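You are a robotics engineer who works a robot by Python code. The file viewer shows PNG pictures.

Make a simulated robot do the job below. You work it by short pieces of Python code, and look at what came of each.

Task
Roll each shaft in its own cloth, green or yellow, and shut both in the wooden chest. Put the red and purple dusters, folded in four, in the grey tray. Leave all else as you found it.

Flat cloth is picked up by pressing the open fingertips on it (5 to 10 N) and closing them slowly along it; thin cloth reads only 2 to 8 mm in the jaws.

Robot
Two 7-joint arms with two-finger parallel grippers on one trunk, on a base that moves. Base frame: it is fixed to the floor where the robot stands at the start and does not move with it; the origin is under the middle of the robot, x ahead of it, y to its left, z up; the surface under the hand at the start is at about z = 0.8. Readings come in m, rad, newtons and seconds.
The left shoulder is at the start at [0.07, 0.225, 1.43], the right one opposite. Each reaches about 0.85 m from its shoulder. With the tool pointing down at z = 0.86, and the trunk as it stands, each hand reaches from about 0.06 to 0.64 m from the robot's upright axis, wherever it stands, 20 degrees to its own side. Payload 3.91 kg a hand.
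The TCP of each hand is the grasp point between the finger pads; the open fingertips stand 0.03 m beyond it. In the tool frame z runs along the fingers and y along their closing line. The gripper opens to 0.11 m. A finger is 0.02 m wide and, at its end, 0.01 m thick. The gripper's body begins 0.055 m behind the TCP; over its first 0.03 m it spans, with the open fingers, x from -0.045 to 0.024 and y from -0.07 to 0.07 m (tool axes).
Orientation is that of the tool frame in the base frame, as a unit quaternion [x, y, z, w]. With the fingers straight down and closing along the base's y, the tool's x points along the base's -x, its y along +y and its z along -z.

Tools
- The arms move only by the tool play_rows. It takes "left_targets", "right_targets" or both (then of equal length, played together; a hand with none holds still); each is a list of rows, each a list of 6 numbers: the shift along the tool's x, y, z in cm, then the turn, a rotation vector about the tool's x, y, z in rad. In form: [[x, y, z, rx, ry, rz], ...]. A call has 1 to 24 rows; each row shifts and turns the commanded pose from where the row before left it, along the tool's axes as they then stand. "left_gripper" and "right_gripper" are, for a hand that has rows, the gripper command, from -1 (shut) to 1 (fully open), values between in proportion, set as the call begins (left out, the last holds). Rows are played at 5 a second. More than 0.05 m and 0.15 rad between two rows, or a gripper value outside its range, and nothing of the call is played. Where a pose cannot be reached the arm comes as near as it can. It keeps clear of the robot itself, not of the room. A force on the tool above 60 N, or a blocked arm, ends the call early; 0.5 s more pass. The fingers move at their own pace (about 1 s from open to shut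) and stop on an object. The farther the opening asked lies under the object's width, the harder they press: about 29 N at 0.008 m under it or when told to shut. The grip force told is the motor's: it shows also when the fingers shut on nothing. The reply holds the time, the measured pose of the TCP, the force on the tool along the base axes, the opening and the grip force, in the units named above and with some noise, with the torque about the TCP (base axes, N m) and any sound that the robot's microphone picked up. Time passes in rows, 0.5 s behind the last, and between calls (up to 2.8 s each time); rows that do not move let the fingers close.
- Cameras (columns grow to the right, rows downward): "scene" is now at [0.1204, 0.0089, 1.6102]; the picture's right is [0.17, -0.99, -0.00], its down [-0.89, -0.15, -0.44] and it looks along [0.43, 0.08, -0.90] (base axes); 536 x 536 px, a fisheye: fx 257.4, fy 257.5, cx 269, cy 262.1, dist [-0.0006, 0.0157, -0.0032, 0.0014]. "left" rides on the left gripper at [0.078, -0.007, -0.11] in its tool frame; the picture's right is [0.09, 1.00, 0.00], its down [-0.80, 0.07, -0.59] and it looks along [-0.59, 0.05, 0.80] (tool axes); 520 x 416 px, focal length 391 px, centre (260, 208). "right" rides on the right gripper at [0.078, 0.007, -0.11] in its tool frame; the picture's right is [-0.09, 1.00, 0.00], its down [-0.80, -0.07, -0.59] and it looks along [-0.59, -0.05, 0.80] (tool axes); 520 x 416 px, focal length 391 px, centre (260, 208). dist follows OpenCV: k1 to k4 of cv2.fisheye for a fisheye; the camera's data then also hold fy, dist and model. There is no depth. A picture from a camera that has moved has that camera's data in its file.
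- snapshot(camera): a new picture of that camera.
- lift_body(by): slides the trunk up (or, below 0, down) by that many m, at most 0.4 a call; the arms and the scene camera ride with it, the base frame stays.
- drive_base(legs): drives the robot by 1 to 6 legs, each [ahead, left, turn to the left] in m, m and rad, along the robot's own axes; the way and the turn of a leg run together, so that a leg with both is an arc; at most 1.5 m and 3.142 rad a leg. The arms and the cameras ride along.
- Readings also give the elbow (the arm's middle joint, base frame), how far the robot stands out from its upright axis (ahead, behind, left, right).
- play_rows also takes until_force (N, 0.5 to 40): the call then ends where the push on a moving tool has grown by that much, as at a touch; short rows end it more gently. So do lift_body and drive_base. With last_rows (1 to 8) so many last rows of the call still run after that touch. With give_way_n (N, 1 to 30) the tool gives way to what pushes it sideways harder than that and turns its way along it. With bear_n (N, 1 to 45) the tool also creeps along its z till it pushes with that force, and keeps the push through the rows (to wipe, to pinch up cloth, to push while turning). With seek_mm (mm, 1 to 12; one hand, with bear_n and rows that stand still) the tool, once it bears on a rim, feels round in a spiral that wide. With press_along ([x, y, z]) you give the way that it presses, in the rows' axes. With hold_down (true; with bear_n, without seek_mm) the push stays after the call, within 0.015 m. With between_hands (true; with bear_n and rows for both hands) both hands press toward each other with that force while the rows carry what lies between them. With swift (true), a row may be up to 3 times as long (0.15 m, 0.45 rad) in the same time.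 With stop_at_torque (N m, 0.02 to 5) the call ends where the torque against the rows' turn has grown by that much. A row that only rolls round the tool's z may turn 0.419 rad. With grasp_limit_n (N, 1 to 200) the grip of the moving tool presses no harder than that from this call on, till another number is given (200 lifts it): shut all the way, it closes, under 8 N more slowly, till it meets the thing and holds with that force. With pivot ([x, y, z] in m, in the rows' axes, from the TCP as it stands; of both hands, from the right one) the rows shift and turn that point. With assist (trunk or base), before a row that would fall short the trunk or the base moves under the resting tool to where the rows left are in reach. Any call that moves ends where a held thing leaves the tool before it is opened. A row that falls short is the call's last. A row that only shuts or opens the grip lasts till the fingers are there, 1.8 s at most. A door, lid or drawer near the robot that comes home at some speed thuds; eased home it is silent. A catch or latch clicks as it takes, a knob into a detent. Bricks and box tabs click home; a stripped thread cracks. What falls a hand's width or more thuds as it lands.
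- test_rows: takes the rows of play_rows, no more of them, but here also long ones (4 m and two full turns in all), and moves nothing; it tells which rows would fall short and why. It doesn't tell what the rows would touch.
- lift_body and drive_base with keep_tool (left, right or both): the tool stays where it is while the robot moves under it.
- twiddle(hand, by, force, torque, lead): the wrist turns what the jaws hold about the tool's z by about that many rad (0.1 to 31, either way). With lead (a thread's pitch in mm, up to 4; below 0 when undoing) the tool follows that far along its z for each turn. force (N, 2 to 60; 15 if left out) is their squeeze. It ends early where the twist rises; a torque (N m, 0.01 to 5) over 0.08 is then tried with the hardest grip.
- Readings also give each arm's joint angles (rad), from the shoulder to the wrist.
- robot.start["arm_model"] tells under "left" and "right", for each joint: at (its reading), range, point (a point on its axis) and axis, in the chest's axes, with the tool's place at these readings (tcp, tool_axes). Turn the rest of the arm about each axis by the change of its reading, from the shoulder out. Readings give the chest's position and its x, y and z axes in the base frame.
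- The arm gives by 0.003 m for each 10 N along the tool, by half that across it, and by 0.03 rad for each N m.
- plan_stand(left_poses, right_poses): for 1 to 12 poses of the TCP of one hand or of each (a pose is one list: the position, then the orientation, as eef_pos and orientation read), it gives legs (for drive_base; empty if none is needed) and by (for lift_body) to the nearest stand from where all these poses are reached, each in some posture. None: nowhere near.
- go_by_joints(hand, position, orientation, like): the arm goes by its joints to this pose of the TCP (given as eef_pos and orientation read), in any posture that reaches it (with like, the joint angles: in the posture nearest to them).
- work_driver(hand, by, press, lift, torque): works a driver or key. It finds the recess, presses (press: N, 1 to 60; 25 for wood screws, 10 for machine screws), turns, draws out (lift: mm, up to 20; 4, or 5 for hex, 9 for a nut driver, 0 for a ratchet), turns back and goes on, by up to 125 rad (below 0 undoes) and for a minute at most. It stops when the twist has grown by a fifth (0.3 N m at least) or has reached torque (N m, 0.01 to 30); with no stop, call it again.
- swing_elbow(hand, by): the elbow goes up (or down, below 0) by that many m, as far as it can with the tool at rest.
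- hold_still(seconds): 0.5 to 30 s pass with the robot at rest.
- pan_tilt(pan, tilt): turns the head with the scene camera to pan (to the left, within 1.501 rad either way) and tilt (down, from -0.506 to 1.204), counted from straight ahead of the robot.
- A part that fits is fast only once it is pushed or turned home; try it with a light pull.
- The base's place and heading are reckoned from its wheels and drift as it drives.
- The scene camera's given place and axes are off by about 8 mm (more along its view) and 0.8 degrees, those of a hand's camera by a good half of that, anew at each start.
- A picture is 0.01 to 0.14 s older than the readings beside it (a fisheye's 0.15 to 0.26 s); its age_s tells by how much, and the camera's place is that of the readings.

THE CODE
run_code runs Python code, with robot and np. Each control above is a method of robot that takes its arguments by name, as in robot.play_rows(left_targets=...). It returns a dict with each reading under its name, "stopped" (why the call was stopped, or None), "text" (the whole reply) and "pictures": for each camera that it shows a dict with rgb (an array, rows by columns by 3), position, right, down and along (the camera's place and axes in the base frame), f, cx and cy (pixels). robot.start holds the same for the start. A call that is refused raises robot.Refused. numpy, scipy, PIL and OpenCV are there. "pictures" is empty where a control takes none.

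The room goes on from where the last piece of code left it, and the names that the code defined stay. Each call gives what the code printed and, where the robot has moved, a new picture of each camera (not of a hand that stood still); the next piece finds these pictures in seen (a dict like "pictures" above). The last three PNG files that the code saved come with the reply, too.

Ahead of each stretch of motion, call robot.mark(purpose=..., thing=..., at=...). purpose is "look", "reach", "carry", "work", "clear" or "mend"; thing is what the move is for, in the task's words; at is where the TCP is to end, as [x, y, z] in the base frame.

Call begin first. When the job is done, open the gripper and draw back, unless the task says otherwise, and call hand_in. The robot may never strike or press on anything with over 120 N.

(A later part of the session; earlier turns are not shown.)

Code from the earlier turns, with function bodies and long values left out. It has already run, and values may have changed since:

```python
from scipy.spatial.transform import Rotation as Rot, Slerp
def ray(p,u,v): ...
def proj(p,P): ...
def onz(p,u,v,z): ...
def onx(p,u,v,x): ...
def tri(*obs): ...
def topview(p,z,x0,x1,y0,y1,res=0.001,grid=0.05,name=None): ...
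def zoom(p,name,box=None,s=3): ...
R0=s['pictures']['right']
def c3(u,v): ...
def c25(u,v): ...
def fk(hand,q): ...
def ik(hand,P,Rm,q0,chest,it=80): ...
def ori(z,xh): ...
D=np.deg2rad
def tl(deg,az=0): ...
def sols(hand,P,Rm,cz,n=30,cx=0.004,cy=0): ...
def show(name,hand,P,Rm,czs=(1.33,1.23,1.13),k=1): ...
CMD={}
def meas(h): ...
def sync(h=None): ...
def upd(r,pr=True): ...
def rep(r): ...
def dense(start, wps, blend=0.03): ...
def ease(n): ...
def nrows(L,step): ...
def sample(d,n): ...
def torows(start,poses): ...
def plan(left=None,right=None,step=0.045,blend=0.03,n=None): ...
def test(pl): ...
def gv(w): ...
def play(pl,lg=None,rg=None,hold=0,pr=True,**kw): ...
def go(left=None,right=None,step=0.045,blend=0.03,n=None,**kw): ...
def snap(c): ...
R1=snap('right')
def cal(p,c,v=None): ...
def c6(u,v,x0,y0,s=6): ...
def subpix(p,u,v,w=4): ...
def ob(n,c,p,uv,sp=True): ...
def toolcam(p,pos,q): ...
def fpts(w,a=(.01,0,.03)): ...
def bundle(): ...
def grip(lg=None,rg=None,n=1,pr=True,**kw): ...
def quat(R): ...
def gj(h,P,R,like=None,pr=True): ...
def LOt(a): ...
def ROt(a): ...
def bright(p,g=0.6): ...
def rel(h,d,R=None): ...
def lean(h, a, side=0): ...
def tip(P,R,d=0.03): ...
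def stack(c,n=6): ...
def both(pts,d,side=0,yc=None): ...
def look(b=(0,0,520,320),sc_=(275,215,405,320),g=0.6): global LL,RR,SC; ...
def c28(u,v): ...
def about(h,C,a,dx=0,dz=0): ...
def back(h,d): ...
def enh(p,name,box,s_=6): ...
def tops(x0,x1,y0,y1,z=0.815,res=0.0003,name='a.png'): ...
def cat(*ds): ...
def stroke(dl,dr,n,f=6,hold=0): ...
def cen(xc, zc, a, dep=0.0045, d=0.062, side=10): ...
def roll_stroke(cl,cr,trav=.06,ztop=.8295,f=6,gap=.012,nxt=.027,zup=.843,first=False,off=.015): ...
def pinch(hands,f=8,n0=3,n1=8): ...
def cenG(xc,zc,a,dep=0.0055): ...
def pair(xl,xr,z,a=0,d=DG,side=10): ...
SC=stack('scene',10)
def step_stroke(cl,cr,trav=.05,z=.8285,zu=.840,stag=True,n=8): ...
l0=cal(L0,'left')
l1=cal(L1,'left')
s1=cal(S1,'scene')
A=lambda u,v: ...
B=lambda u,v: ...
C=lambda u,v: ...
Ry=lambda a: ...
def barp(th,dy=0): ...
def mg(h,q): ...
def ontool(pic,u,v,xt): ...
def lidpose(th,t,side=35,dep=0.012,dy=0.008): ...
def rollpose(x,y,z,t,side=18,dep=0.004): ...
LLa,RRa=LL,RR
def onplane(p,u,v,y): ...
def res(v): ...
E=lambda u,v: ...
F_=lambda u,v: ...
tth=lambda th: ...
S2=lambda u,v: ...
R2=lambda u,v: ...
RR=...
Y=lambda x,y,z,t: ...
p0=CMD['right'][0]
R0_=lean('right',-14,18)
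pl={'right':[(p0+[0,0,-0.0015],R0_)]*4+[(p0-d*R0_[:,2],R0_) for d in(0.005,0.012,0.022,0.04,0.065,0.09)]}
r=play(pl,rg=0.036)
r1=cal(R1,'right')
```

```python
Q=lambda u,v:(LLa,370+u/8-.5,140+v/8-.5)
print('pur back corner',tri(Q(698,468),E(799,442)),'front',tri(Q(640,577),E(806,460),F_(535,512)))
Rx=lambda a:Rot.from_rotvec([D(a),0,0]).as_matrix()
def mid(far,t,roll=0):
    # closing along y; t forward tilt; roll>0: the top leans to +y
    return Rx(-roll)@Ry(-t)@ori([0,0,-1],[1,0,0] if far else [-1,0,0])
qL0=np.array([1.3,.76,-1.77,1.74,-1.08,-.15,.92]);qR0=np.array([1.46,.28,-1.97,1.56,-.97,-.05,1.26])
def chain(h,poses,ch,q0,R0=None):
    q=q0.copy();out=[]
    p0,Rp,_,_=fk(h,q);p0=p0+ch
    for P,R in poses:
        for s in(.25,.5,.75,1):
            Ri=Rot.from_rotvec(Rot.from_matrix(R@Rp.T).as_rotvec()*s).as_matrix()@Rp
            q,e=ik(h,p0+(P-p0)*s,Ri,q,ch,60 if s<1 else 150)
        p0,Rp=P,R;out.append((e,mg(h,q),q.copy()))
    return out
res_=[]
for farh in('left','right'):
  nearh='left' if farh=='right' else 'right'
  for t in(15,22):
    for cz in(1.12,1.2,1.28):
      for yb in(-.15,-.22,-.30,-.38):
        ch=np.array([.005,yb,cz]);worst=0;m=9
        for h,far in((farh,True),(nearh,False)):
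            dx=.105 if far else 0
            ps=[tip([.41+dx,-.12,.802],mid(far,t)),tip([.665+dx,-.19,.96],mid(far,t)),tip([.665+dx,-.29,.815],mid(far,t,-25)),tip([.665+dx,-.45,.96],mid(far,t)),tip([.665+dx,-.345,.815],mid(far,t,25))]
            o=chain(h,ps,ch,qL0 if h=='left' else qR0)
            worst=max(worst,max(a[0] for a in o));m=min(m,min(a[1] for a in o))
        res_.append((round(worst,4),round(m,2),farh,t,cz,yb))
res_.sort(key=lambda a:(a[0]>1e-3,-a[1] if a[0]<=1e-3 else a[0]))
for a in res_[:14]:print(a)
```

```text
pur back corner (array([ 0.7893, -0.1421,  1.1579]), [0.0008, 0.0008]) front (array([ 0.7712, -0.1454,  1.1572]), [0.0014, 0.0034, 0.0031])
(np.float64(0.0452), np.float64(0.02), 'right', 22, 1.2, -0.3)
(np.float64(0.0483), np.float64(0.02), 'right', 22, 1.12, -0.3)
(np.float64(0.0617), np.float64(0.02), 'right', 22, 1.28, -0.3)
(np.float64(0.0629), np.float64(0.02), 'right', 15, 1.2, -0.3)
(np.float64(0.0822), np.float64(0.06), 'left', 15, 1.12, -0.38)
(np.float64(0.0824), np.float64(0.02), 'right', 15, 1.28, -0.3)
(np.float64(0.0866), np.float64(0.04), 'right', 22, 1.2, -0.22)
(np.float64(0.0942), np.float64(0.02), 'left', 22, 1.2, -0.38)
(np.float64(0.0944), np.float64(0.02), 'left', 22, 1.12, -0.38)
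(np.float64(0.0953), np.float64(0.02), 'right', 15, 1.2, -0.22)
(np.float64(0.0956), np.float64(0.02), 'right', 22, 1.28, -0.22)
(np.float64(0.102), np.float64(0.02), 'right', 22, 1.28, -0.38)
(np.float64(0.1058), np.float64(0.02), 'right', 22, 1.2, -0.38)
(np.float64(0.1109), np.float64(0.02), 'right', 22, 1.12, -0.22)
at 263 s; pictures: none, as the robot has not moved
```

```python
for farh in('right','left'):
  nearh='left' if farh=='right' else 'right'
  for t,cz,yb in((22,1.2,-.22),(22,1.2,-.32),(30,1.2,-.32)):
    ch=np.array([.005,yb,cz]);print(farh,'far',t,cz,yb)
    for h,far in((farh,True),(nearh,False)):
        dx=.105 if far else 0
        ps=[tip([.41+dx,-.12,.802],mid(far,t)),tip([.665+dx,-.19,.96],mid(far,t)),tip([.665+dx,-.29,.815],mid(far,t,-25)),tip([.665+dx,-.45,.96],mid(far,t)),tip([.665+dx,-.345,.815],mid(far,t,25))]
        o=chain(h,ps,ch,qL0 if h=='left' else qR0)
        for a in o: print('   ',h,round(a[0],3),round(a[1],2),a[2].round(2))
print(robot.start.get('stands out'))
```

```text
right far 22 1.2 -0.22
    right 0.0 0.12 [ 1.77 -0.28 -2.27  1.34 -0.9  -0.04  0.11]
    right 0.032 0.05 [ 1.71 -0.35 -2.47  0.34 -0.91  0.61 -0.53]
    right 0.0 0.27 [ 1.4  -0.01 -2.26  0.31 -0.44  0.64 -0.57]
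    right 0.0 0.12 [ 1.83  0.16 -2.45  0.65 -0.83  0.58 -0.8 ]
    right 0.055 0.06 [ 1.48 -0.16 -2.51  0.41 -0.92  0.21 -0.8 ]
    left 0.0 0.05 [ 1.17  0.64 -1.59  2.07 -1.42 -0.78  2.95]
    left 0.0 0.07 [ 1.61  0.13 -1.51  0.99 -1.4  -0.29  2.39]
    left 0.021 0.04 [ 1.   -0.36 -0.93  0.54 -0.19 -1.45  0.92]
    left 0.087 0.04 [ 0.98 -0.36 -0.7   0.92 -0.47 -1.39  1.25]
    left 0.0 0.28 [ 0.94 -0.12 -0.74  0.75 -0.79 -0.75  1.6 ]
right far 22 1.2 -0.32
    right 0.0 0.02 [ 0.92 -0.38 -1.05  0.82 -1.07 -1.24 -1.03]
    right 0.06 0.02 [ 1.17 -0.38 -0.41  0.59 -0.18 -1.34 -2.41]
    right 0.008 0.02 [ 1.18 -0.27  0.29  0.12 -0.02 -0.85 -2.98]
    right 0.031 0.02 [ 1.47 -0.15 -0.07  0.09  0.   -1.23 -2.98]
    right 0.044 0.1 [ 1.19 -0.3  -0.83  0.19 -0.24 -1.13 -2.36]
    left 0.0 0.31 [ 1.17  1.05 -1.61  2.2  -1.14 -0.72  2.56]
    left 0.0 0.06 [ 1.57  0.42 -1.44  1.19 -1.41 -0.31  2.3 ]
    left 0.0 0.02 [ 1.31 -0.38 -1.49  0.17 -1.19 -0.76  1.92]
    left 0.008 0.02 [ 1.25 -0.38 -0.52  0.56 -0.97 -1.37  1.57]
    left 0.0 0.46 [ 0.79  0.06 -0.53  1.   -0.95 -0.83  1.54]
right far 30 1.2 -0.32
    right 0.0 0.02 [ 1.15 -0.38 -1.51  0.87 -1.18 -0.9  -0.54]
    right 0.038 0.02 [ 1.19 -0.38 -0.53  0.54 -0.18 -1.23 -2.33]
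    right 0.0 0.24 [ 1.05 -0.16 -0.33  0.35 -0.47 -0.66 -2.22]
    right 0.0 0.48 [ 1.1   0.08 -0.33  0.82 -0.88 -1.25 -2.05]
    right 0.036 0.17 [ 1.2  -0.23 -1.08  0.26 -0.47 -0.99 -2.03]
    left 0.0 0.25 [ 1.08  1.13 -1.63  2.27 -0.9  -0.91  2.38]
    left 0.0 0.13 [ 1.49  0.51 -1.37  1.37 -1.34 -0.49  2.33]
    left 0.0 0.21 [ 1.33 -0.19 -1.7   0.62 -1.23 -0.73  2.23]
    left 0.0 0.03 [ 1.55 -0.37 -1.39  0.49 -1.26 -0.55  2.29]
    left 0.0 0.73 [ 1.17  0.33 -1.44  1.2  -0.7  -0.38  2.24]
left far 22 1.2 -0.22
    left 0.0 0.45 [ 1.6   0.49 -2.02  1.78 -1.02 -0.42 -0.33]
    left 0.021 0.16 [ 1.7  -0.24 -2.28  0.34 -1.03  0.48 -0.75]
    left 0.164 0.16 [ 1.43 -0.24 -2.28  0.34 -0.84  0.13 -0.88]
    left 0.211 0.16 [ 1.63 -0.24 -2.28  0.34 -0.55  0.64 -0.51]
    left 0.051 0.16 [ 1.4  -0.24 -2.28  0.34 -0.39  0.45 -0.35]
    right 0.056 0.2 [ 0.89  0.1  -1.41  1.57 -1.27 -1.07  2.69]
    right 0.0 0.14 [ 1.69 -0.06 -1.68  0.84 -1.32 -0.13  2.46]
    right 0.0 0.71 [ 1.32  0.51 -1.63  1.2  -0.76 -0.04  2.28]
    right 0.0 0.21 [ 1.71  0.66 -1.69  1.3  -1.26 -0.11  2.21]
    right 0.0 0.19 [ 1.47 -0.   -1.95  0.79 -1.28 -0.38  2.33]
left far 22 1.2 -0.32
    left 0.0 0.51 [ 1.62  0.82 -2.06  1.87 -0.92 -0.42 -0.6 ]
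    left 0.0 0.19 [ 1.67 -0.14 -2.31  0.22 -1.07  0.57 -0.95]
    left 0.093 0.09 [ 1.41 -0.3  -2.47  0.24 -0.93  0.24 -0.83]
    left 0.133 0.09 [ 1.63 -0.3  -2.47  0.24 -0.61  0.76 -0.45]
    left 0.011 0.02 [ 1.3  -0.26 -2.52  0.06 -0.3   0.72 -0.25]
    right 0.0 0.03 [ 0.56 -0.38 -0.95  1.18 -1.27 -1.63  2.28]
    right 0.005 0.02 [ 1.25 -0.38 -0.51  0.55 -0.97 -1.37  1.57]
    right 0.0 0.46 [ 0.79  0.06 -0.52  1.   -0.95 -0.83  1.54]
    right 0.0 0.1 [ 0.87 -0.24  0.27  1.21 -1.37 -1.9   1.22]
    right 0.0 0.24 [ 1.06 -0.16 -0.92  0.62 -0.85 -1.4   1.45]
left far 30 1.2 -0.32
    left 0.0 0.45 [ 1.61  0.86 -2.12  1.96 -0.77 -0.6  -0.64]
    left 0.0 0.45 [ 1.73  0.16 -1.95  0.75 -1.01  0.05 -0.9 ]
    left 0.057 0.08 [ 1.43 -0.32 -2.46  0.36 -0.92  0.05 -0.74]
    left 0.099 0.08 [ 1.67 -0.32 -2.46  0.36 -0.63  0.55 -0.41]
    left 0.0 0.22 [ 1.42 -0.13 -2.34  0.44 -0.33  0.36 -0.33]
    right 0.0 0.06 [ 0.68 -0.34 -1.17  1.2  -1.36 -1.55  2.55]
    right 0.0 0.09 [ 1.28 -0.31 -0.79  0.65 -1.13 -1.19  1.88]
    right 0.0 0.64 [ 0.85  0.24 -0.9   1.18 -0.78 -0.66  1.8 ]
    right 0.0 0.08 [ 1.4   0.5  -1.23  1.36 -1.39 -0.57  2.27]
    right 0.0 0.23 [ 1.29 -0.17 -1.59  0.62 -1.22 -0.84  2.16]
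[0.53, 0.26, 0.29, 0.49]
at 263 s; pictures: none, as the robot has not moved
```

```python
Rz=lambda a:Rot.from_rotvec([0,0,D(a)]).as_matrix()
def duo(C,d,t=0,side=10,psi=0,dx=0,back_=0):
    # fingertip centres at C +- d along the turned y; t forward tilt; dx along the turned x
    out={}
    for h,s in(('left',1),('right',-1)):
        R=Rz(psi)@lean(h,-t,side);out[h]=[tip(np.array(C,float)+Rz(psi)@np.array([dx,s*d,0]),R,0.03+back_)]
    return out
def segd(a,b,c,d):
    s=np.linspace(0,1,15)[:,None];P=a+(b-a)*s;Q_=c+(d-c)*s
    return np.min(np.linalg.norm(P[:,None]-Q_[None],axis=2))
def check(W,ch,q0=None,names=None):
    o={h:chain(h,W[h],np.array(ch),(q0 or dict(left=qL0,right=qR0))[h]) for h in W}
    for i in range(len(W['left'])):
        K={h:fk(h,o[h][i][2]) for h in W};L_,R_=K['left'],K['right']
        sg=lambda k:[(k[2][3],k[2][4]),(k[2][4],k[2][5]),(k[2][5],k[0]-0.09*k[1][:,2])]
        dm=min(segd(*a,*b) for a in sg(L_) for b in sg(R_))
        print('  ',names[i] if names else i,'gap %.3f'%dm,*['| e%.3f m%.2f %s'%(o[h][i][0],o[h][i][1],o[h][i][2].round(1)) for h in W])
check(duo([.5,.177,.83],.066),[.005,.1025,1.28],names=['known'])
for cz in(1.30,1.35):
  for t in(25,32):
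    print('rail cz',cz,'t',t)
    W=cat(duo([.6,.052,1.25],.108,t,12),duo([.792,.052,1.311],.108,t,12,back_=-.008),duo([.74,.052,1.42],.108,t,12),duo([.64,.052,1.47],.108,t+5,12),duo([.55,.052,1.2],.108,20,12))
    check(W,[.005,.1025,cz],names=['via','rail','up','off','down'])
for al in(0,35,-35):
    print('alpha',al)
    ps=al-90 if al>0 else al+90
    C=np.array([.42,.1,0])
    W=cat(duo(C+[0,0,.96],.108,10,12,al,.085),duo(C+[0,0,.812],.108,40,12,al,-.065),duo(C+[0,0,.88],.09,0,8,(al+ps)/2),duo(C+[0,0,.802],.06,0,8,ps),duo(C+[0.05,0,.98],.06,10,8,ps/2),duo([.79,.1,.93],.06,38,8),duo([.675,.1,.812],.06,32,8))
    check(W,[.005,.1025,1.32],names=['lay0','lay1','via','pinch','turn','tray0','tray1'])
```

```text
known gap 0.174 | e0.000 m0.37 [ 1.3  0.6 -1.8  1.5 -1.1 -0.   0.8] | e0.000 m0.50 [ 1.5  0.2 -2.   1.3 -1.   0.1  1.1]
rail cz 1.3 t 25
   via gap 0.266 | e0.000 m0.07 [ 2.1  0.5 -1.6  1.5 -1.4  0.2  1. ] | e0.000 m0.13 [ 2.2  0.7 -1.8  1.6 -1.3  0.3  0.9]
   rail gap 0.271 | e0.040 m0.07 [ 2.1 -0.1 -2.5  0.5 -0.7  0.9  1.1] | e0.041 m0.22 [ 2.1  0.1 -2.3  0.6 -0.9  0.8  0.7]
   up gap 0.263 | e0.042 m0.07 [ 2.3 -0.1 -2.5  0.5 -0.9  1.1  1. ] | e0.051 m0.22 [ 2.3  0.1 -2.3  0.6 -1.1  1.   0.7]
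   off gap 0.227 | e0.000 m0.15 [ 2.6 -0.1 -2.4  0.7 -1.1  1.1  0.9] | e0.000 m0.17 [ 2.6  0.1 -2.4  0.7 -1.3  1.   0.6]
   down gap 0.266 | e0.000 m0.36 [ 2.3  0.5 -2.   1.7 -1.1  0.4  1.3] | e0.000 m0.29 [ 2.3  0.8 -2.   1.8 -1.2  0.4  1. ]
rail cz 1.3 t 32
   via gap 0.266 | e0.000 m0.09 [ 2.   0.5 -1.5  1.6 -1.4  0.   1.1] | e0.000 m0.21 [ 2.2  0.8 -1.7  1.7 -1.3  0.1  0.9]
   rail gap 0.254 | e0.023 m0.22 [ 2.1 -0.1 -2.3  0.5 -0.9  0.8  0.9] | e0.003 m0.05 [ 2.  -0.  -2.5  0.3 -0.8  1.   0.8]
   up gap 0.240 | e0.029 m0.22 [ 2.3 -0.1 -2.3  0.5 -1.1  1.   0.8] | e0.010 m0.05 [ 2.3  0.  -2.5  0.4 -1.   1.1  0.7]
   off gap 0.265 | e0.000 m0.16 [ 2.5  0.1 -2.   0.9 -1.3  0.7  0.8] | e0.000 m0.15 [ 2.6  0.3 -2.1  1.  -1.3  0.7  0.7]
   down gap 0.266 | e0.000 m0.27 [ 2.2  0.5 -1.9  1.7 -1.2  0.3  1.2] | e0.000 m0.28 [ 2.3  0.8 -2.   1.8 -1.2  0.3  1. ]
rail cz 1.35 t 25
   via gap 0.266 | e0.000 m0.04 [ 1.9  0.5 -1.5  1.5 -1.4 -0.   1. ] | e0.000 m0.22 [ 2.1  0.8 -1.8  1.6 -1.2  0.2  0.9]
   rail gap 0.272 | e0.041 m0.38 [ 2.  -0.  -2.1  0.5 -1.   0.6  0.7] | e0.039 m0.33 [ 2.   0.2 -2.   0.6 -1.1  0.5  0.5]
   up gap 0.242 | e0.035 m0.19 [ 2.3 -0.1 -2.4  0.5 -1.   1.   0.9] | e0.026 m0.11 [ 2.3  0.1 -2.5  0.6 -1.   1.1  0.7]
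   off gap 0.260 | e0.000 m0.13 [ 2.5  0.1 -2.   0.9 -1.3  0.7  0.8] | e0.000 m0.13 [ 2.5  0.3 -2.1  1.  -1.3  0.7  0.7]
   down gap 0.266 | e0.000 m0.34 [ 2.1  0.5 -1.9  1.8 -1.1  0.2  1.3] | e0.000 m0.35 [ 2.2  0.8 -2.   1.9 -1.1  0.2  1. ]
rail cz 1.35 t 32
   via gap 0.266 | e0.000 m0.10 [ 1.9  0.6 -1.5  1.7 -1.4 -0.1  1.1] | e0.000 m0.29 [ 2.1  0.8 -1.8  1.8 -1.2  0.1  0.9]
   rail gap 0.245 | e0.000 m0.07 [ 1.9 -0.2 -2.5  0.2 -0.8  0.9  0.9] | e0.000 m0.23 [ 2.   0.  -2.3  0.3 -1.   0.8  0.5]
   up gap 0.231 | e0.000 m0.13 [ 2.2 -0.2 -2.4  0.3 -1.1  1.   0.8] | e0.000 m0.20 [ 2.2  0.  -2.3  0.3 -1.3  0.9  0.4]
   off gap 0.266 | e0.000 m0.04 [ 2.3  0.3 -1.7  1.  -1.4  0.3  0.8] | e0.000 m0.03 [ 2.4  0.5 -1.7  1.1 -1.4  0.3  0.7]
   down gap 0.266 | e0.000 m0.18 [ 2.   0.6 -1.7  1.7 -1.3  0.1  1.2] | e0.000 m0.18 [ 2.   0.9 -1.7  1.8 -1.3  0.1  1. ]
alpha 0
   lay0 gap 0.266 | e0.000 m0.32 [ 1.5  0.7 -1.7  1.8 -1.1 -0.2  1. ] | e0.000 m0.51 [ 1.7  0.7 -2.   1.8 -1.  -0.   1.1]
   lay1 gap 0.266 | e0.000 m0.13 [ 1.1  0.7 -2.4  2.   0.7 -1.  -0. ] | e0.000 m0.15 [ 1.   0.8 -2.4  2.   0.7 -0.9 -0.1]
   via gap 0.227 | e0.047 m0.04 [-0.1  0.1 -0.3  1.9 -1.4 -1.5  1. ] | e0.000 m0.31 [ 1.4  0.4 -1.9  1.4 -1.2  0.1  0.2]
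   pinch gap 0.153 | e0.000 m0.42 [ 0.1  0.1 -0.7  1.6 -1.  -1.5  1.7] | e0.000 m0.34 [ 1.4 -0.1 -2.2  0.9 -1.   0.3 -0.5]
   turn gap 0.153 | e0.000 m0.04 [ 0.1 -0.1 -0.4  2.  -0.5 -2.   0.1] | e0.000 m0.29 [ 1.6  0.5 -1.8  1.5 -1.2  0.1  0.3]
   tray0 gap 0.153 | e0.000 m0.41 [ 1.   0.  -0.7  0.6 -0.4 -0.7 -0.6] | e0.000 m0.44 [ 1.3  0.  -1.8  0.5 -0.6 -0.1  0.4]
   tray1 gap 0.153 | e0.000 m0.57 [ 0.7  0.2 -0.8  0.9 -0.4 -0.7 -0.5] | e0.000 m0.66 [ 1.2  0.3 -1.8  0.9 -0.5 -0.3  0.5]
alpha 35
   lay0 gap 0.266 | e0.000 m0.17 [ 1.4  0.8 -1.6  2.1 -1.3 -0.4  1.8] | e0.000 m0.51 [ 1.7  0.4 -2.1  1.4 -0.9  0.3  0.5]
   lay1 gap 0.255 | e0.032 m0.05 [ 1.3 -0.3 -2.5  1.7 -1.4 -0.8  2.9] | e0.000 m0.26 [ 1.3  0.9 -2.3  1.8  0.1 -0.2 -0.1]
   via gap 0.213 | e0.000 m0.04 [ 1.9  0.3 -2.5  1.8 -0.5  0.2  1.3] | e0.000 m0.43 [ 1.4  0.6 -1.9  1.9 -1.  -0.2  1.4]
   pinch gap 0.153 | e0.000 m0.03 [ 1.6 -0.  -2.5  1.3 -0.6  0.4  0.5] | e0.000 m0.46 [ 1.2  0.4 -1.9  1.7 -1.  -0.5  2.2]
   turn gap 0.153 | e0.000 m0.24 [ 2.   0.3 -2.3  1.8 -0.7  0.2  0.9] | e0.000 m0.13 [ 1.6  0.5 -1.7  1.9 -1.3 -0.3  1.9]
   tray0 gap 0.153 | e0.000 m0.20 [ 1.5 -0.  -2.4  0.6 -0.4  0.1  1. ] | e0.000 m0.43 [ 1.4  0.  -2.   0.5 -0.6 -0.   0.6]
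   tray1 gap 0.153 | e0.000 m0.20 [ 1.4  0.1 -2.4  0.9 -0.4 -0.1  1. ] | e0.000 m0.56 [ 1.3  0.2 -2.   0.9 -0.5 -0.3  0.7]
alpha -35
   lay0 gap 0.266 | e0.000 m0.33 [ 1.5  0.4 -1.7  1.3 -1.1  0.1  0.3] | e0.000 m0.33 [ 1.6  0.8 -1.9  2.1 -1.1 -0.4  1.8]
   lay1 gap 0.259 | e0.000 m0.61 [ 1.   1.  -2.   1.8 -0.  -0.2 -0.3] | e0.035 m0.02 [ 1.3 -0.3 -2.5  1.8 -1.3 -0.8  2.9]
   via gap 0.213 | e0.000 m0.24 [ 1.2  0.6 -1.6  1.8 -1.2 -0.3  1.3] | e0.000 m0.03 [ 1.9  0.3 -2.5  1.8 -0.5  0.2  1.3]
   pinch gap 0.153 | e0.000 m0.33 [ 1.   0.4 -1.6  1.7 -1.1 -0.6  2.1] | e0.000 m0.02 [ 1.6 -0.  -2.5  1.3 -0.6  0.4  0.5]
   turn gap 0.153 | e0.000 m0.03 [ 1.5  0.5 -1.6  1.9 -1.4 -0.3  1.9] | e0.000 m0.23 [ 2.   0.4 -2.3  1.8 -0.7  0.2  0.9]
   tray0 gap 0.153 | e0.000 m0.41 [ 1.4  0.  -1.9  0.5 -0.6 -0.1  0.5] | e0.000 m0.21 [ 1.5 -0.  -2.4  0.6 -0.4  0.1  1. ]
   tray1 gap 0.153 | e0.000 m0.62 [ 1.2  0.2 -1.9  0.9 -0.5 -0.3  0.6] | e0.000 m0.20 [ 1.4  0.1 -2.4  1.  -0.4 -0.1  1. ]
at 263 s; pictures: none, as the robot has not moved
```

```python
ths=[75,72,67,60,52,44,36,28,21,15,10,6,3.5,1.8,0.7,0]
Rv=duo([.645,.052,1.235],.108,36,12)['right'][0]
pr_=plan(right=[(np.array([0.60,0.01,0.99]),lean('right',-20,17)),(np.array([0.56,-0.05,1.10]),lean('right',-28,14)),Rv],blend=0.04,n=14)['right']
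pl={'left':[CMD['left']]*3+[lidpose(th,tth(th)) for th in ths],'right':pr_+[pr_[-1]]*5}
r=test(pl)
if 'every row' in r['text']:
    robot.mark(purpose='work',thing='wooden chest lid',at=[float(v) for v in lidpose(0,62)[0]])
    r=play(pl)
    look(sc_=(190,90,430,260))
```

```text
test: every row is in reach
t 268.0 stopped None chest [0.0074, 0.1007, 1.2233]
  left [0.5944 0.1136 0.9251] z [ 0.713 -0.577 -0.399] x [ 0.51  0.82 -0.27] F [7.3, -5.1, -3.4] w 0.0097 g 16.6 err mm [-0.3  0.7  4.6] q [ 1.15  0.75 -1.7   1.76  0.07 -0.39  0.03]
  right [ 0.6296 -0.0618  1.26  ] z [ 0.564  0.21  -0.799] x [ 0.12 -0.98 -0.17] F [0.2, -1.1, -1.8] w 0.0359 g 0.0 err mm [1.8 0.4 1.3] q [ 2.24  0.66 -1.74  1.46 -1.29  0.2   0.82]
  >> left joints allow a turn about the tool's z of: [3.491, -4.189] | right joints allow a turn about the tool's z of: [2.269, -4.189]
at 268 s; pictures: scene, right, left, a.png, b.png, c.png
```

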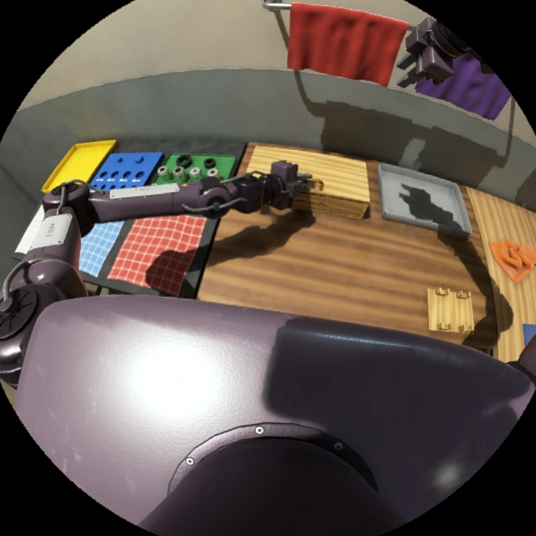

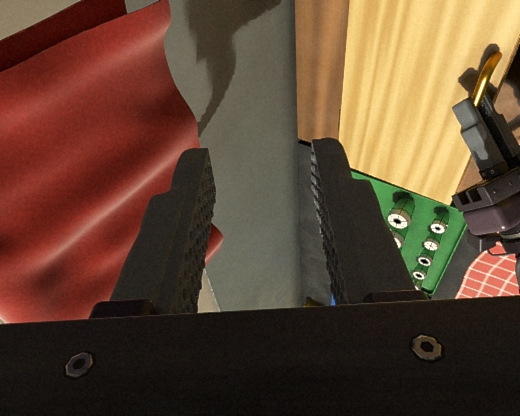

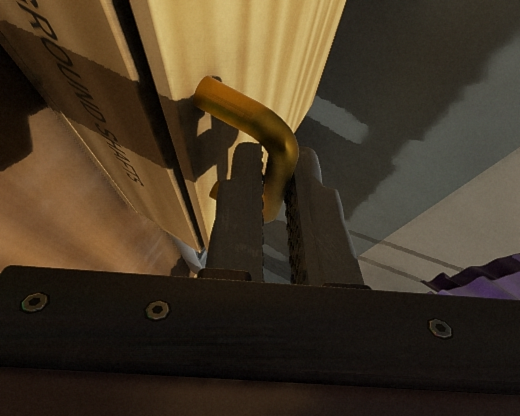

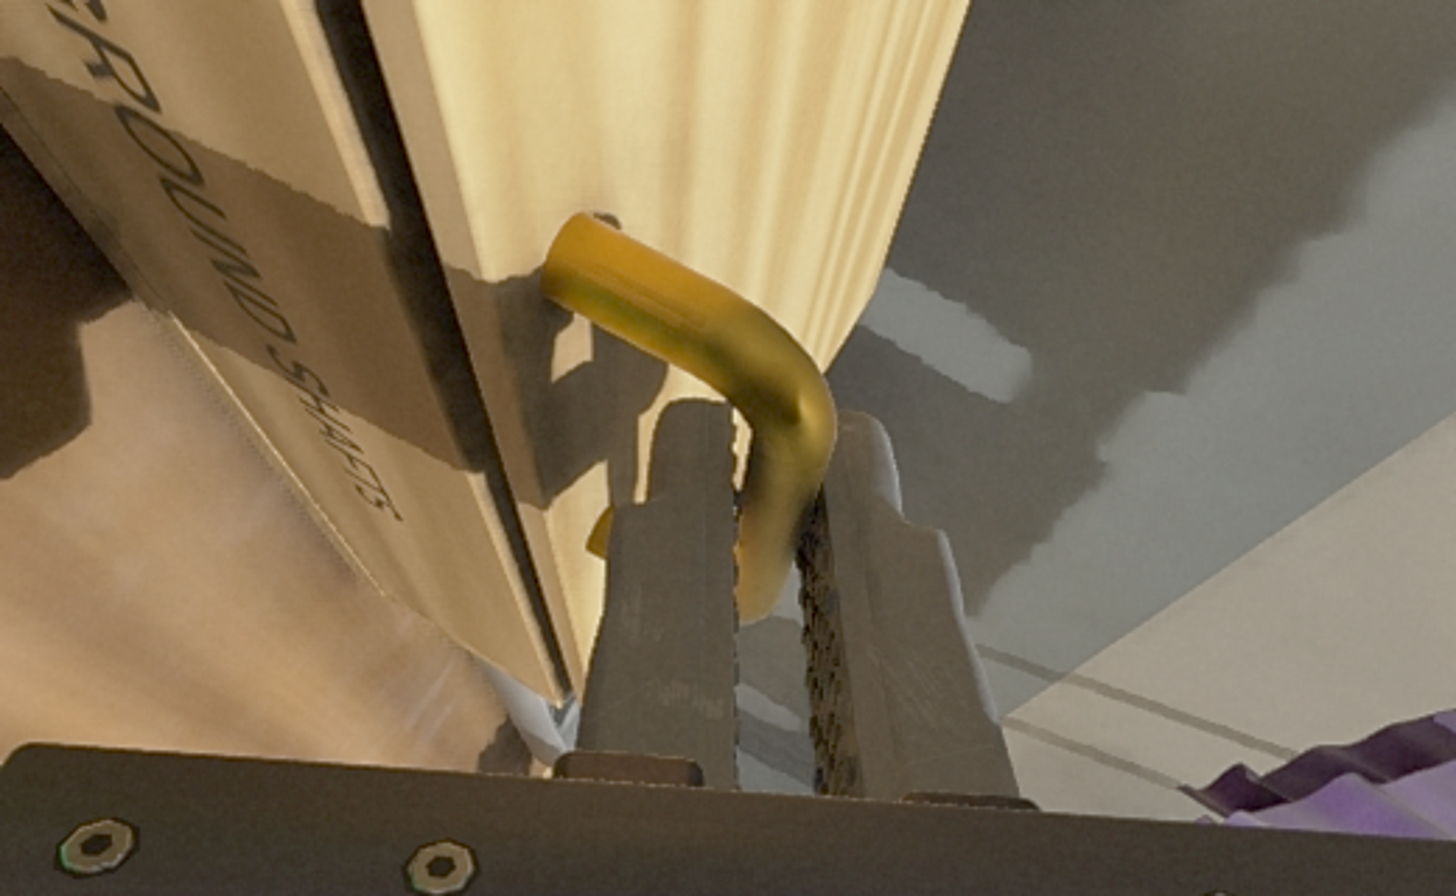

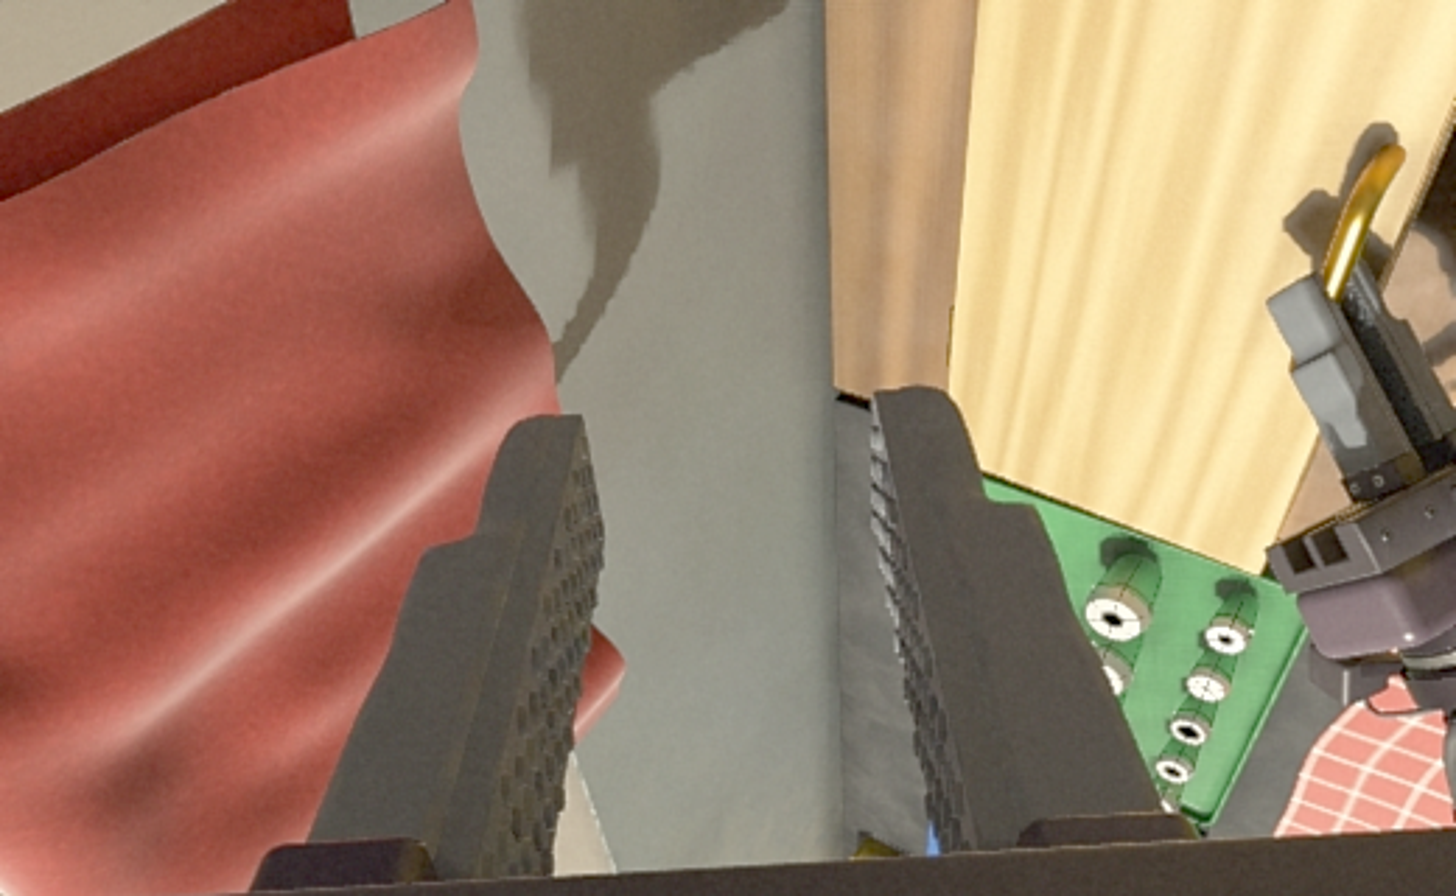

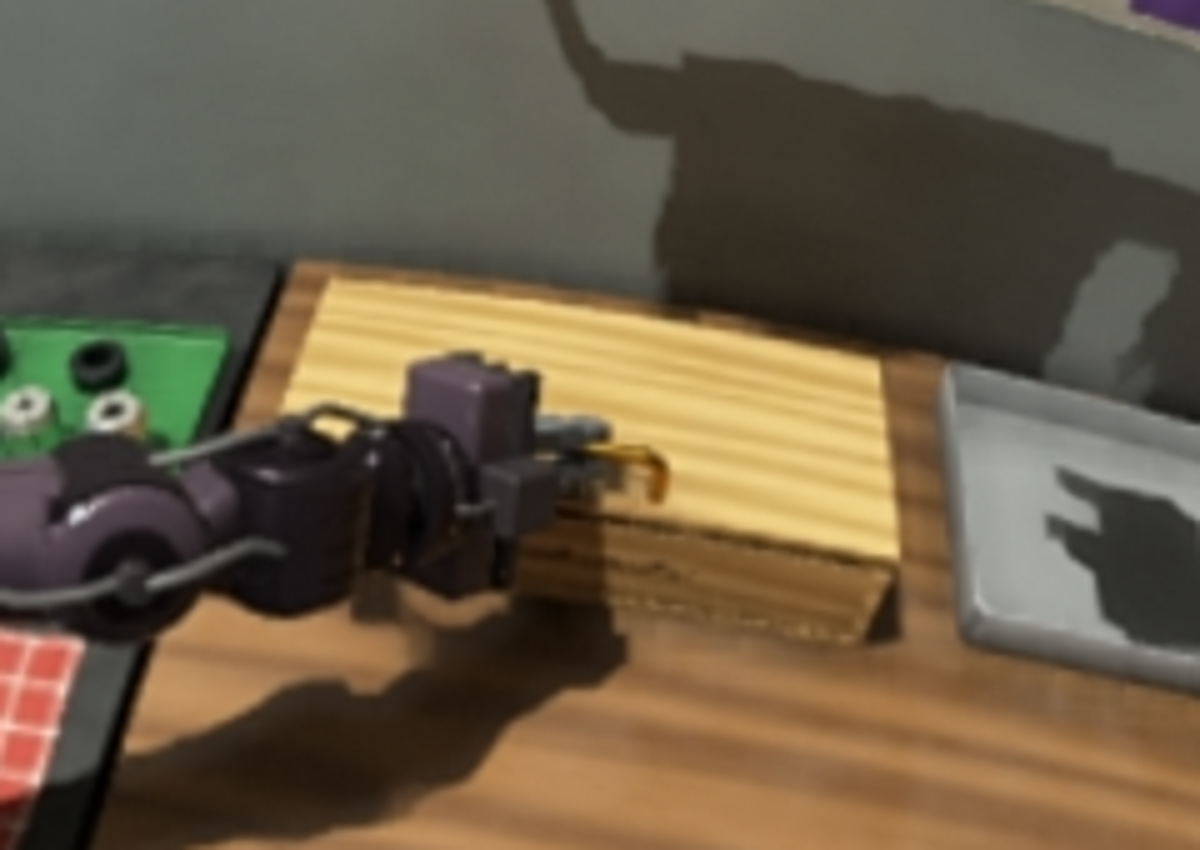

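```python
robot.mark(purpose='work',thing='wooden chest lid',at=[0.595,0.113,0.918])
r=go(left=[rel('left',[0.001,-0.0005,-0.008])],n=4,until_force=10)
look(sc_=(190,90,430,260))
```

```text
t 269.1 stopped None chest [0.0057, 0.101, 1.2234]
  left [0.5926 0.1137 0.9185] z [ 0.715 -0.578 -0.394] x [ 0.51  0.82 -0.27] F [1.8, -3.0, 1.2] w 0.0098 g 15.8 err mm [-3.1  1.3  6. ] q [ 1.14  0.74 -1.71  1.74  0.09 -0.38  0.02]
  right [ 0.6287 -0.0619  1.2602] z [ 0.565  0.212 -0.798] x [ 0.12 -0.98 -0.17] F [0.5, -1.5, -1.2] w 0.0359 g 0.1 err mm [0.9 0.3 1.5] q [ 2.24  0.66 -1.74  1.46 -1.28  0.2   0.81]
  >> left joints allow a turn about the tool's z of: [3.491, -4.189]
at 269 s; pictures: scene, left, a.png, b.png, c.png
```

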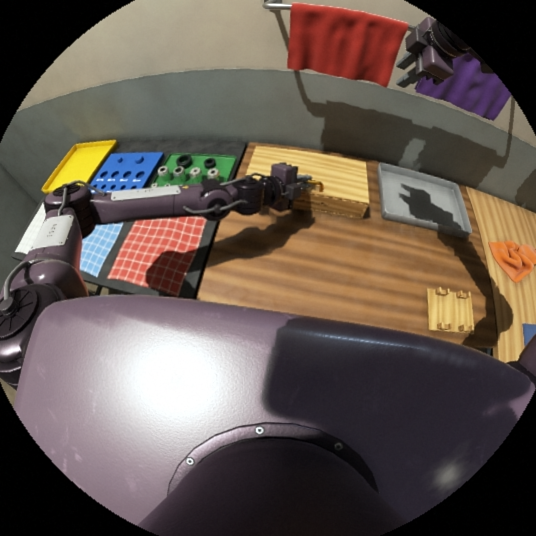

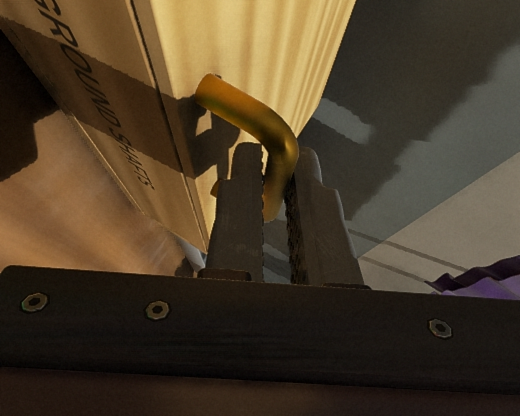

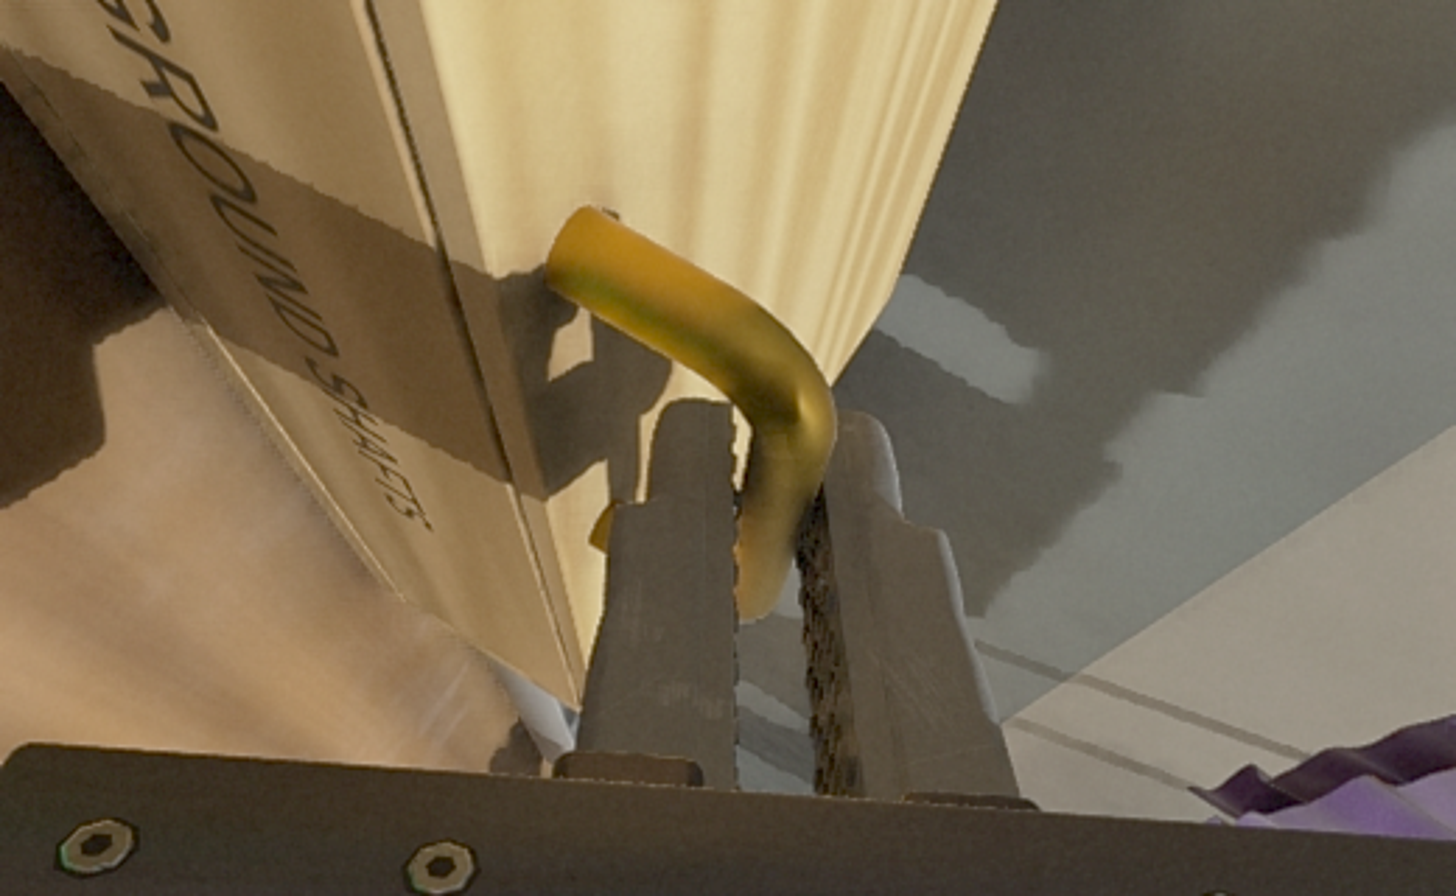

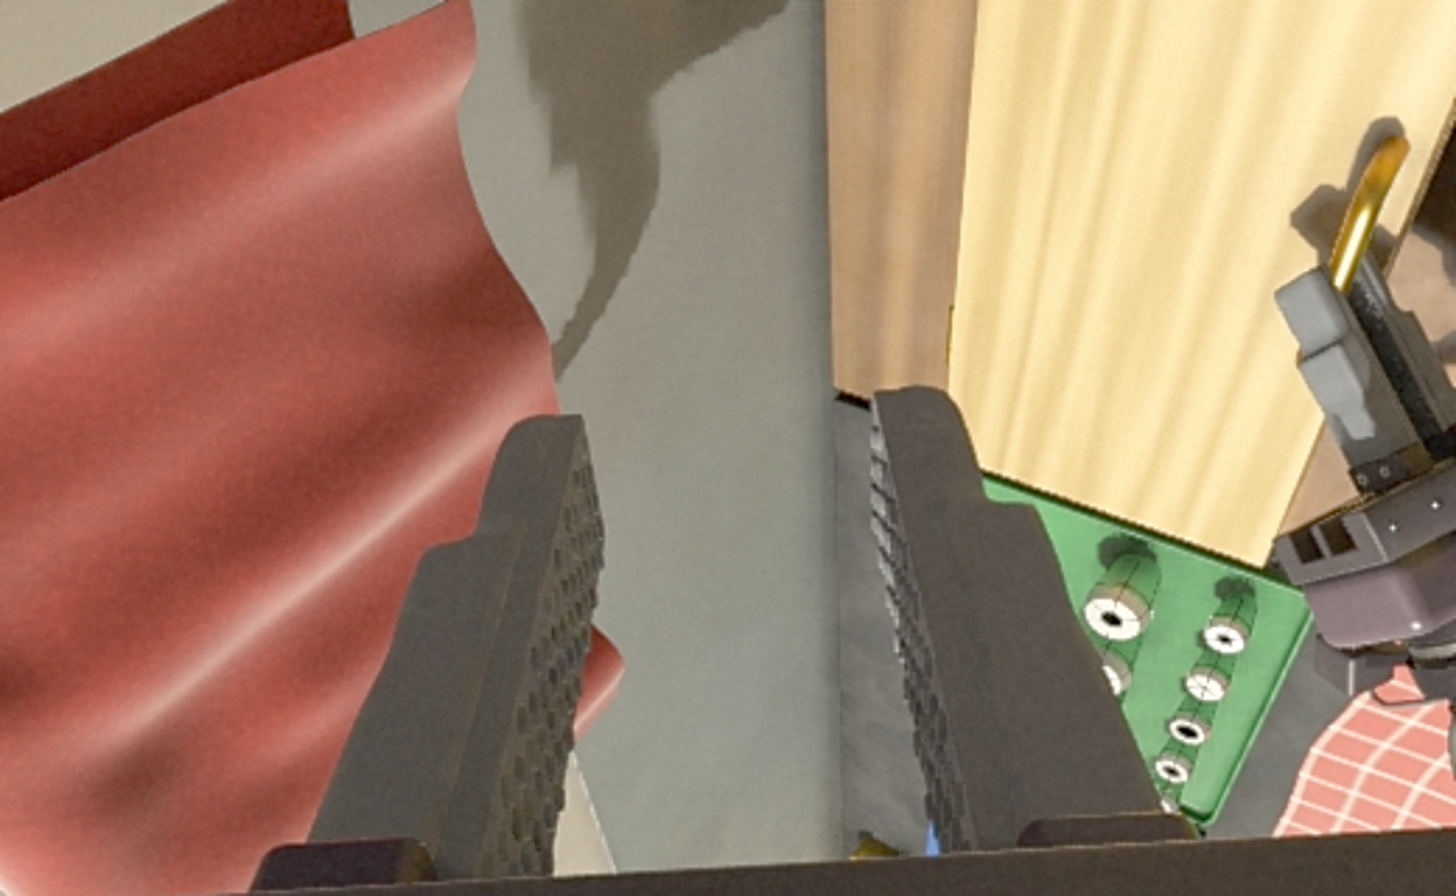

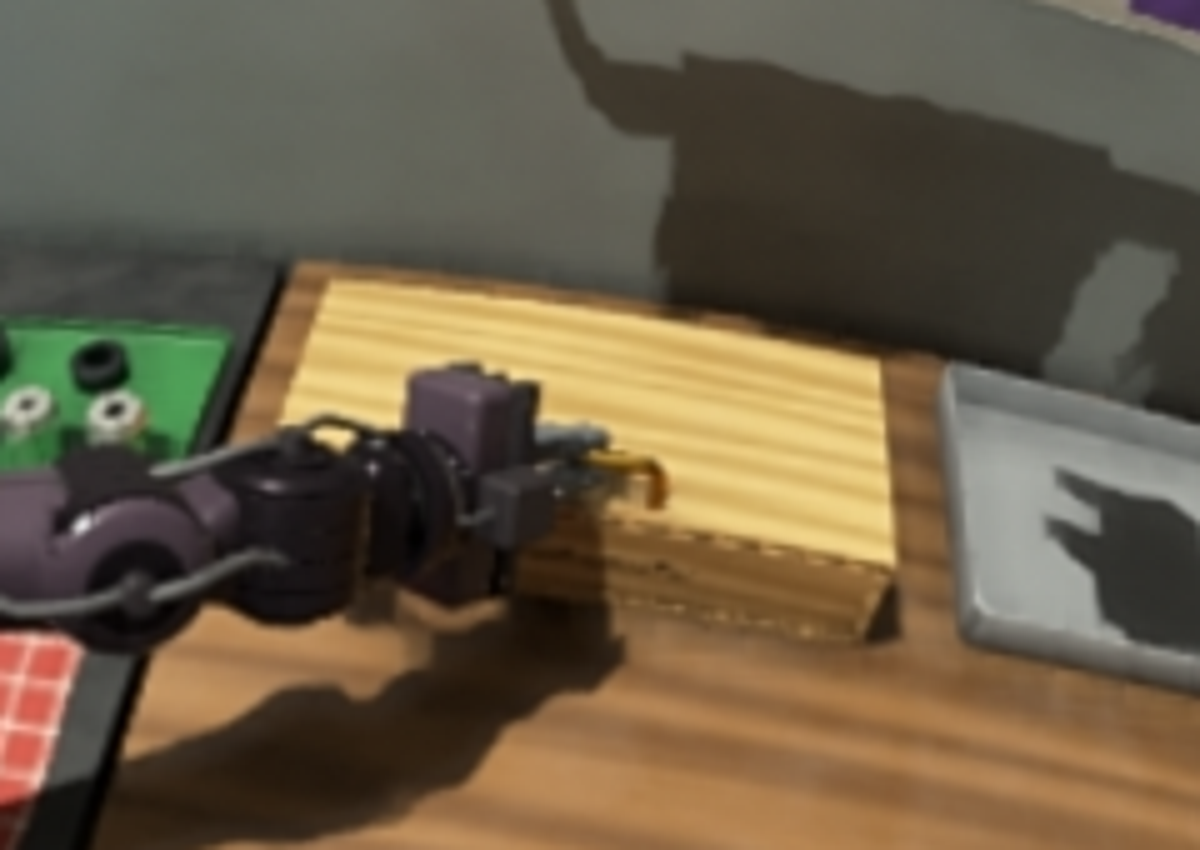

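```python
R2=lambda u,v:(RR,u/2.8,v/2.8)
print('red back bottom',onx(*R2(356,36),0.795),onx(*R2(356,36),0.805),'front',onx(*R2(476,40),0.765),onx(*R2(460,115),0.778),onx(*R2(553,350),0.775),onx(*R2(625,660),0.78))
p0,R0_=meas('left')
robot.mark(purpose='clear',thing='wooden chest handle',at=[float(v) for v in p0-0.05*R0_[:,2]])
c0=CMD['left']
r=play({'left':[(c0[0]+[0,0,0.003],c0[1])]*3},lg=0.028,grasp_limit_n=200,pr=False);sync('left')
Lv=duo([.645,.052,1.235],.108,36,12)['left'][0]
p0,R0_=CMD['left']
pl=plan(left=[(p0-0.055*R0_[:,2],R0_),(np.array([0.55,0.165,1.04]),lean('left',-52,26)),Lv],blend=0.02,step=0.04)
r=test(pl)
if 'every row' in r['text']:
    r=play({'left':pl['left'][:2]},pr=False)
    robot.mark(purpose='reach',thing='red duster',at=[float(v) for v in Lv[0]+[0,0,.14]])
    r=play({'left':pl['left'][2:]},lg=0.04,pr=False);sync()
    r=upd(robot.lift_body(by=0.14));sync()
    look(sc_=(190,20,430,260))
```

```text
red back bottom [ 0.795  -0.0611  1.1636] [ 0.805  -0.0567  1.1563] front [ 0.765 -0.062  1.156] [ 0.778  -0.0425  1.1549] [0.775  0.0285 1.1472] [0.78   0.179  1.1454]
test: every row is in reach
t 276.1 stopped None chest [0.0068, 0.1011, 1.3627]
  left [0.6281 0.1661 1.3978] z [ 0.574 -0.206 -0.792] x [ 0.12  0.98 -0.17] F [0.7, -0.3, -0.9] w 0.0397 g 0.0 err mm [  0.1  -0.1 137.9] q [ 2.18  0.44 -1.66  1.4  -1.31  0.12  0.96]
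  right [ 0.6293 -0.0614  1.3991] z [ 0.569  0.212 -0.794] x [ 0.12 -0.98 -0.17] F [-1.7, 0.0, -0.4] w 0.0359 g 0.0 err mm [  0.4   0.2 139.2] q [ 2.24  0.67 -1.74  1.47 -1.28  0.19  0.82]
at 276 s; pictures: scene, right, left, a.png, b.png, c.png
```

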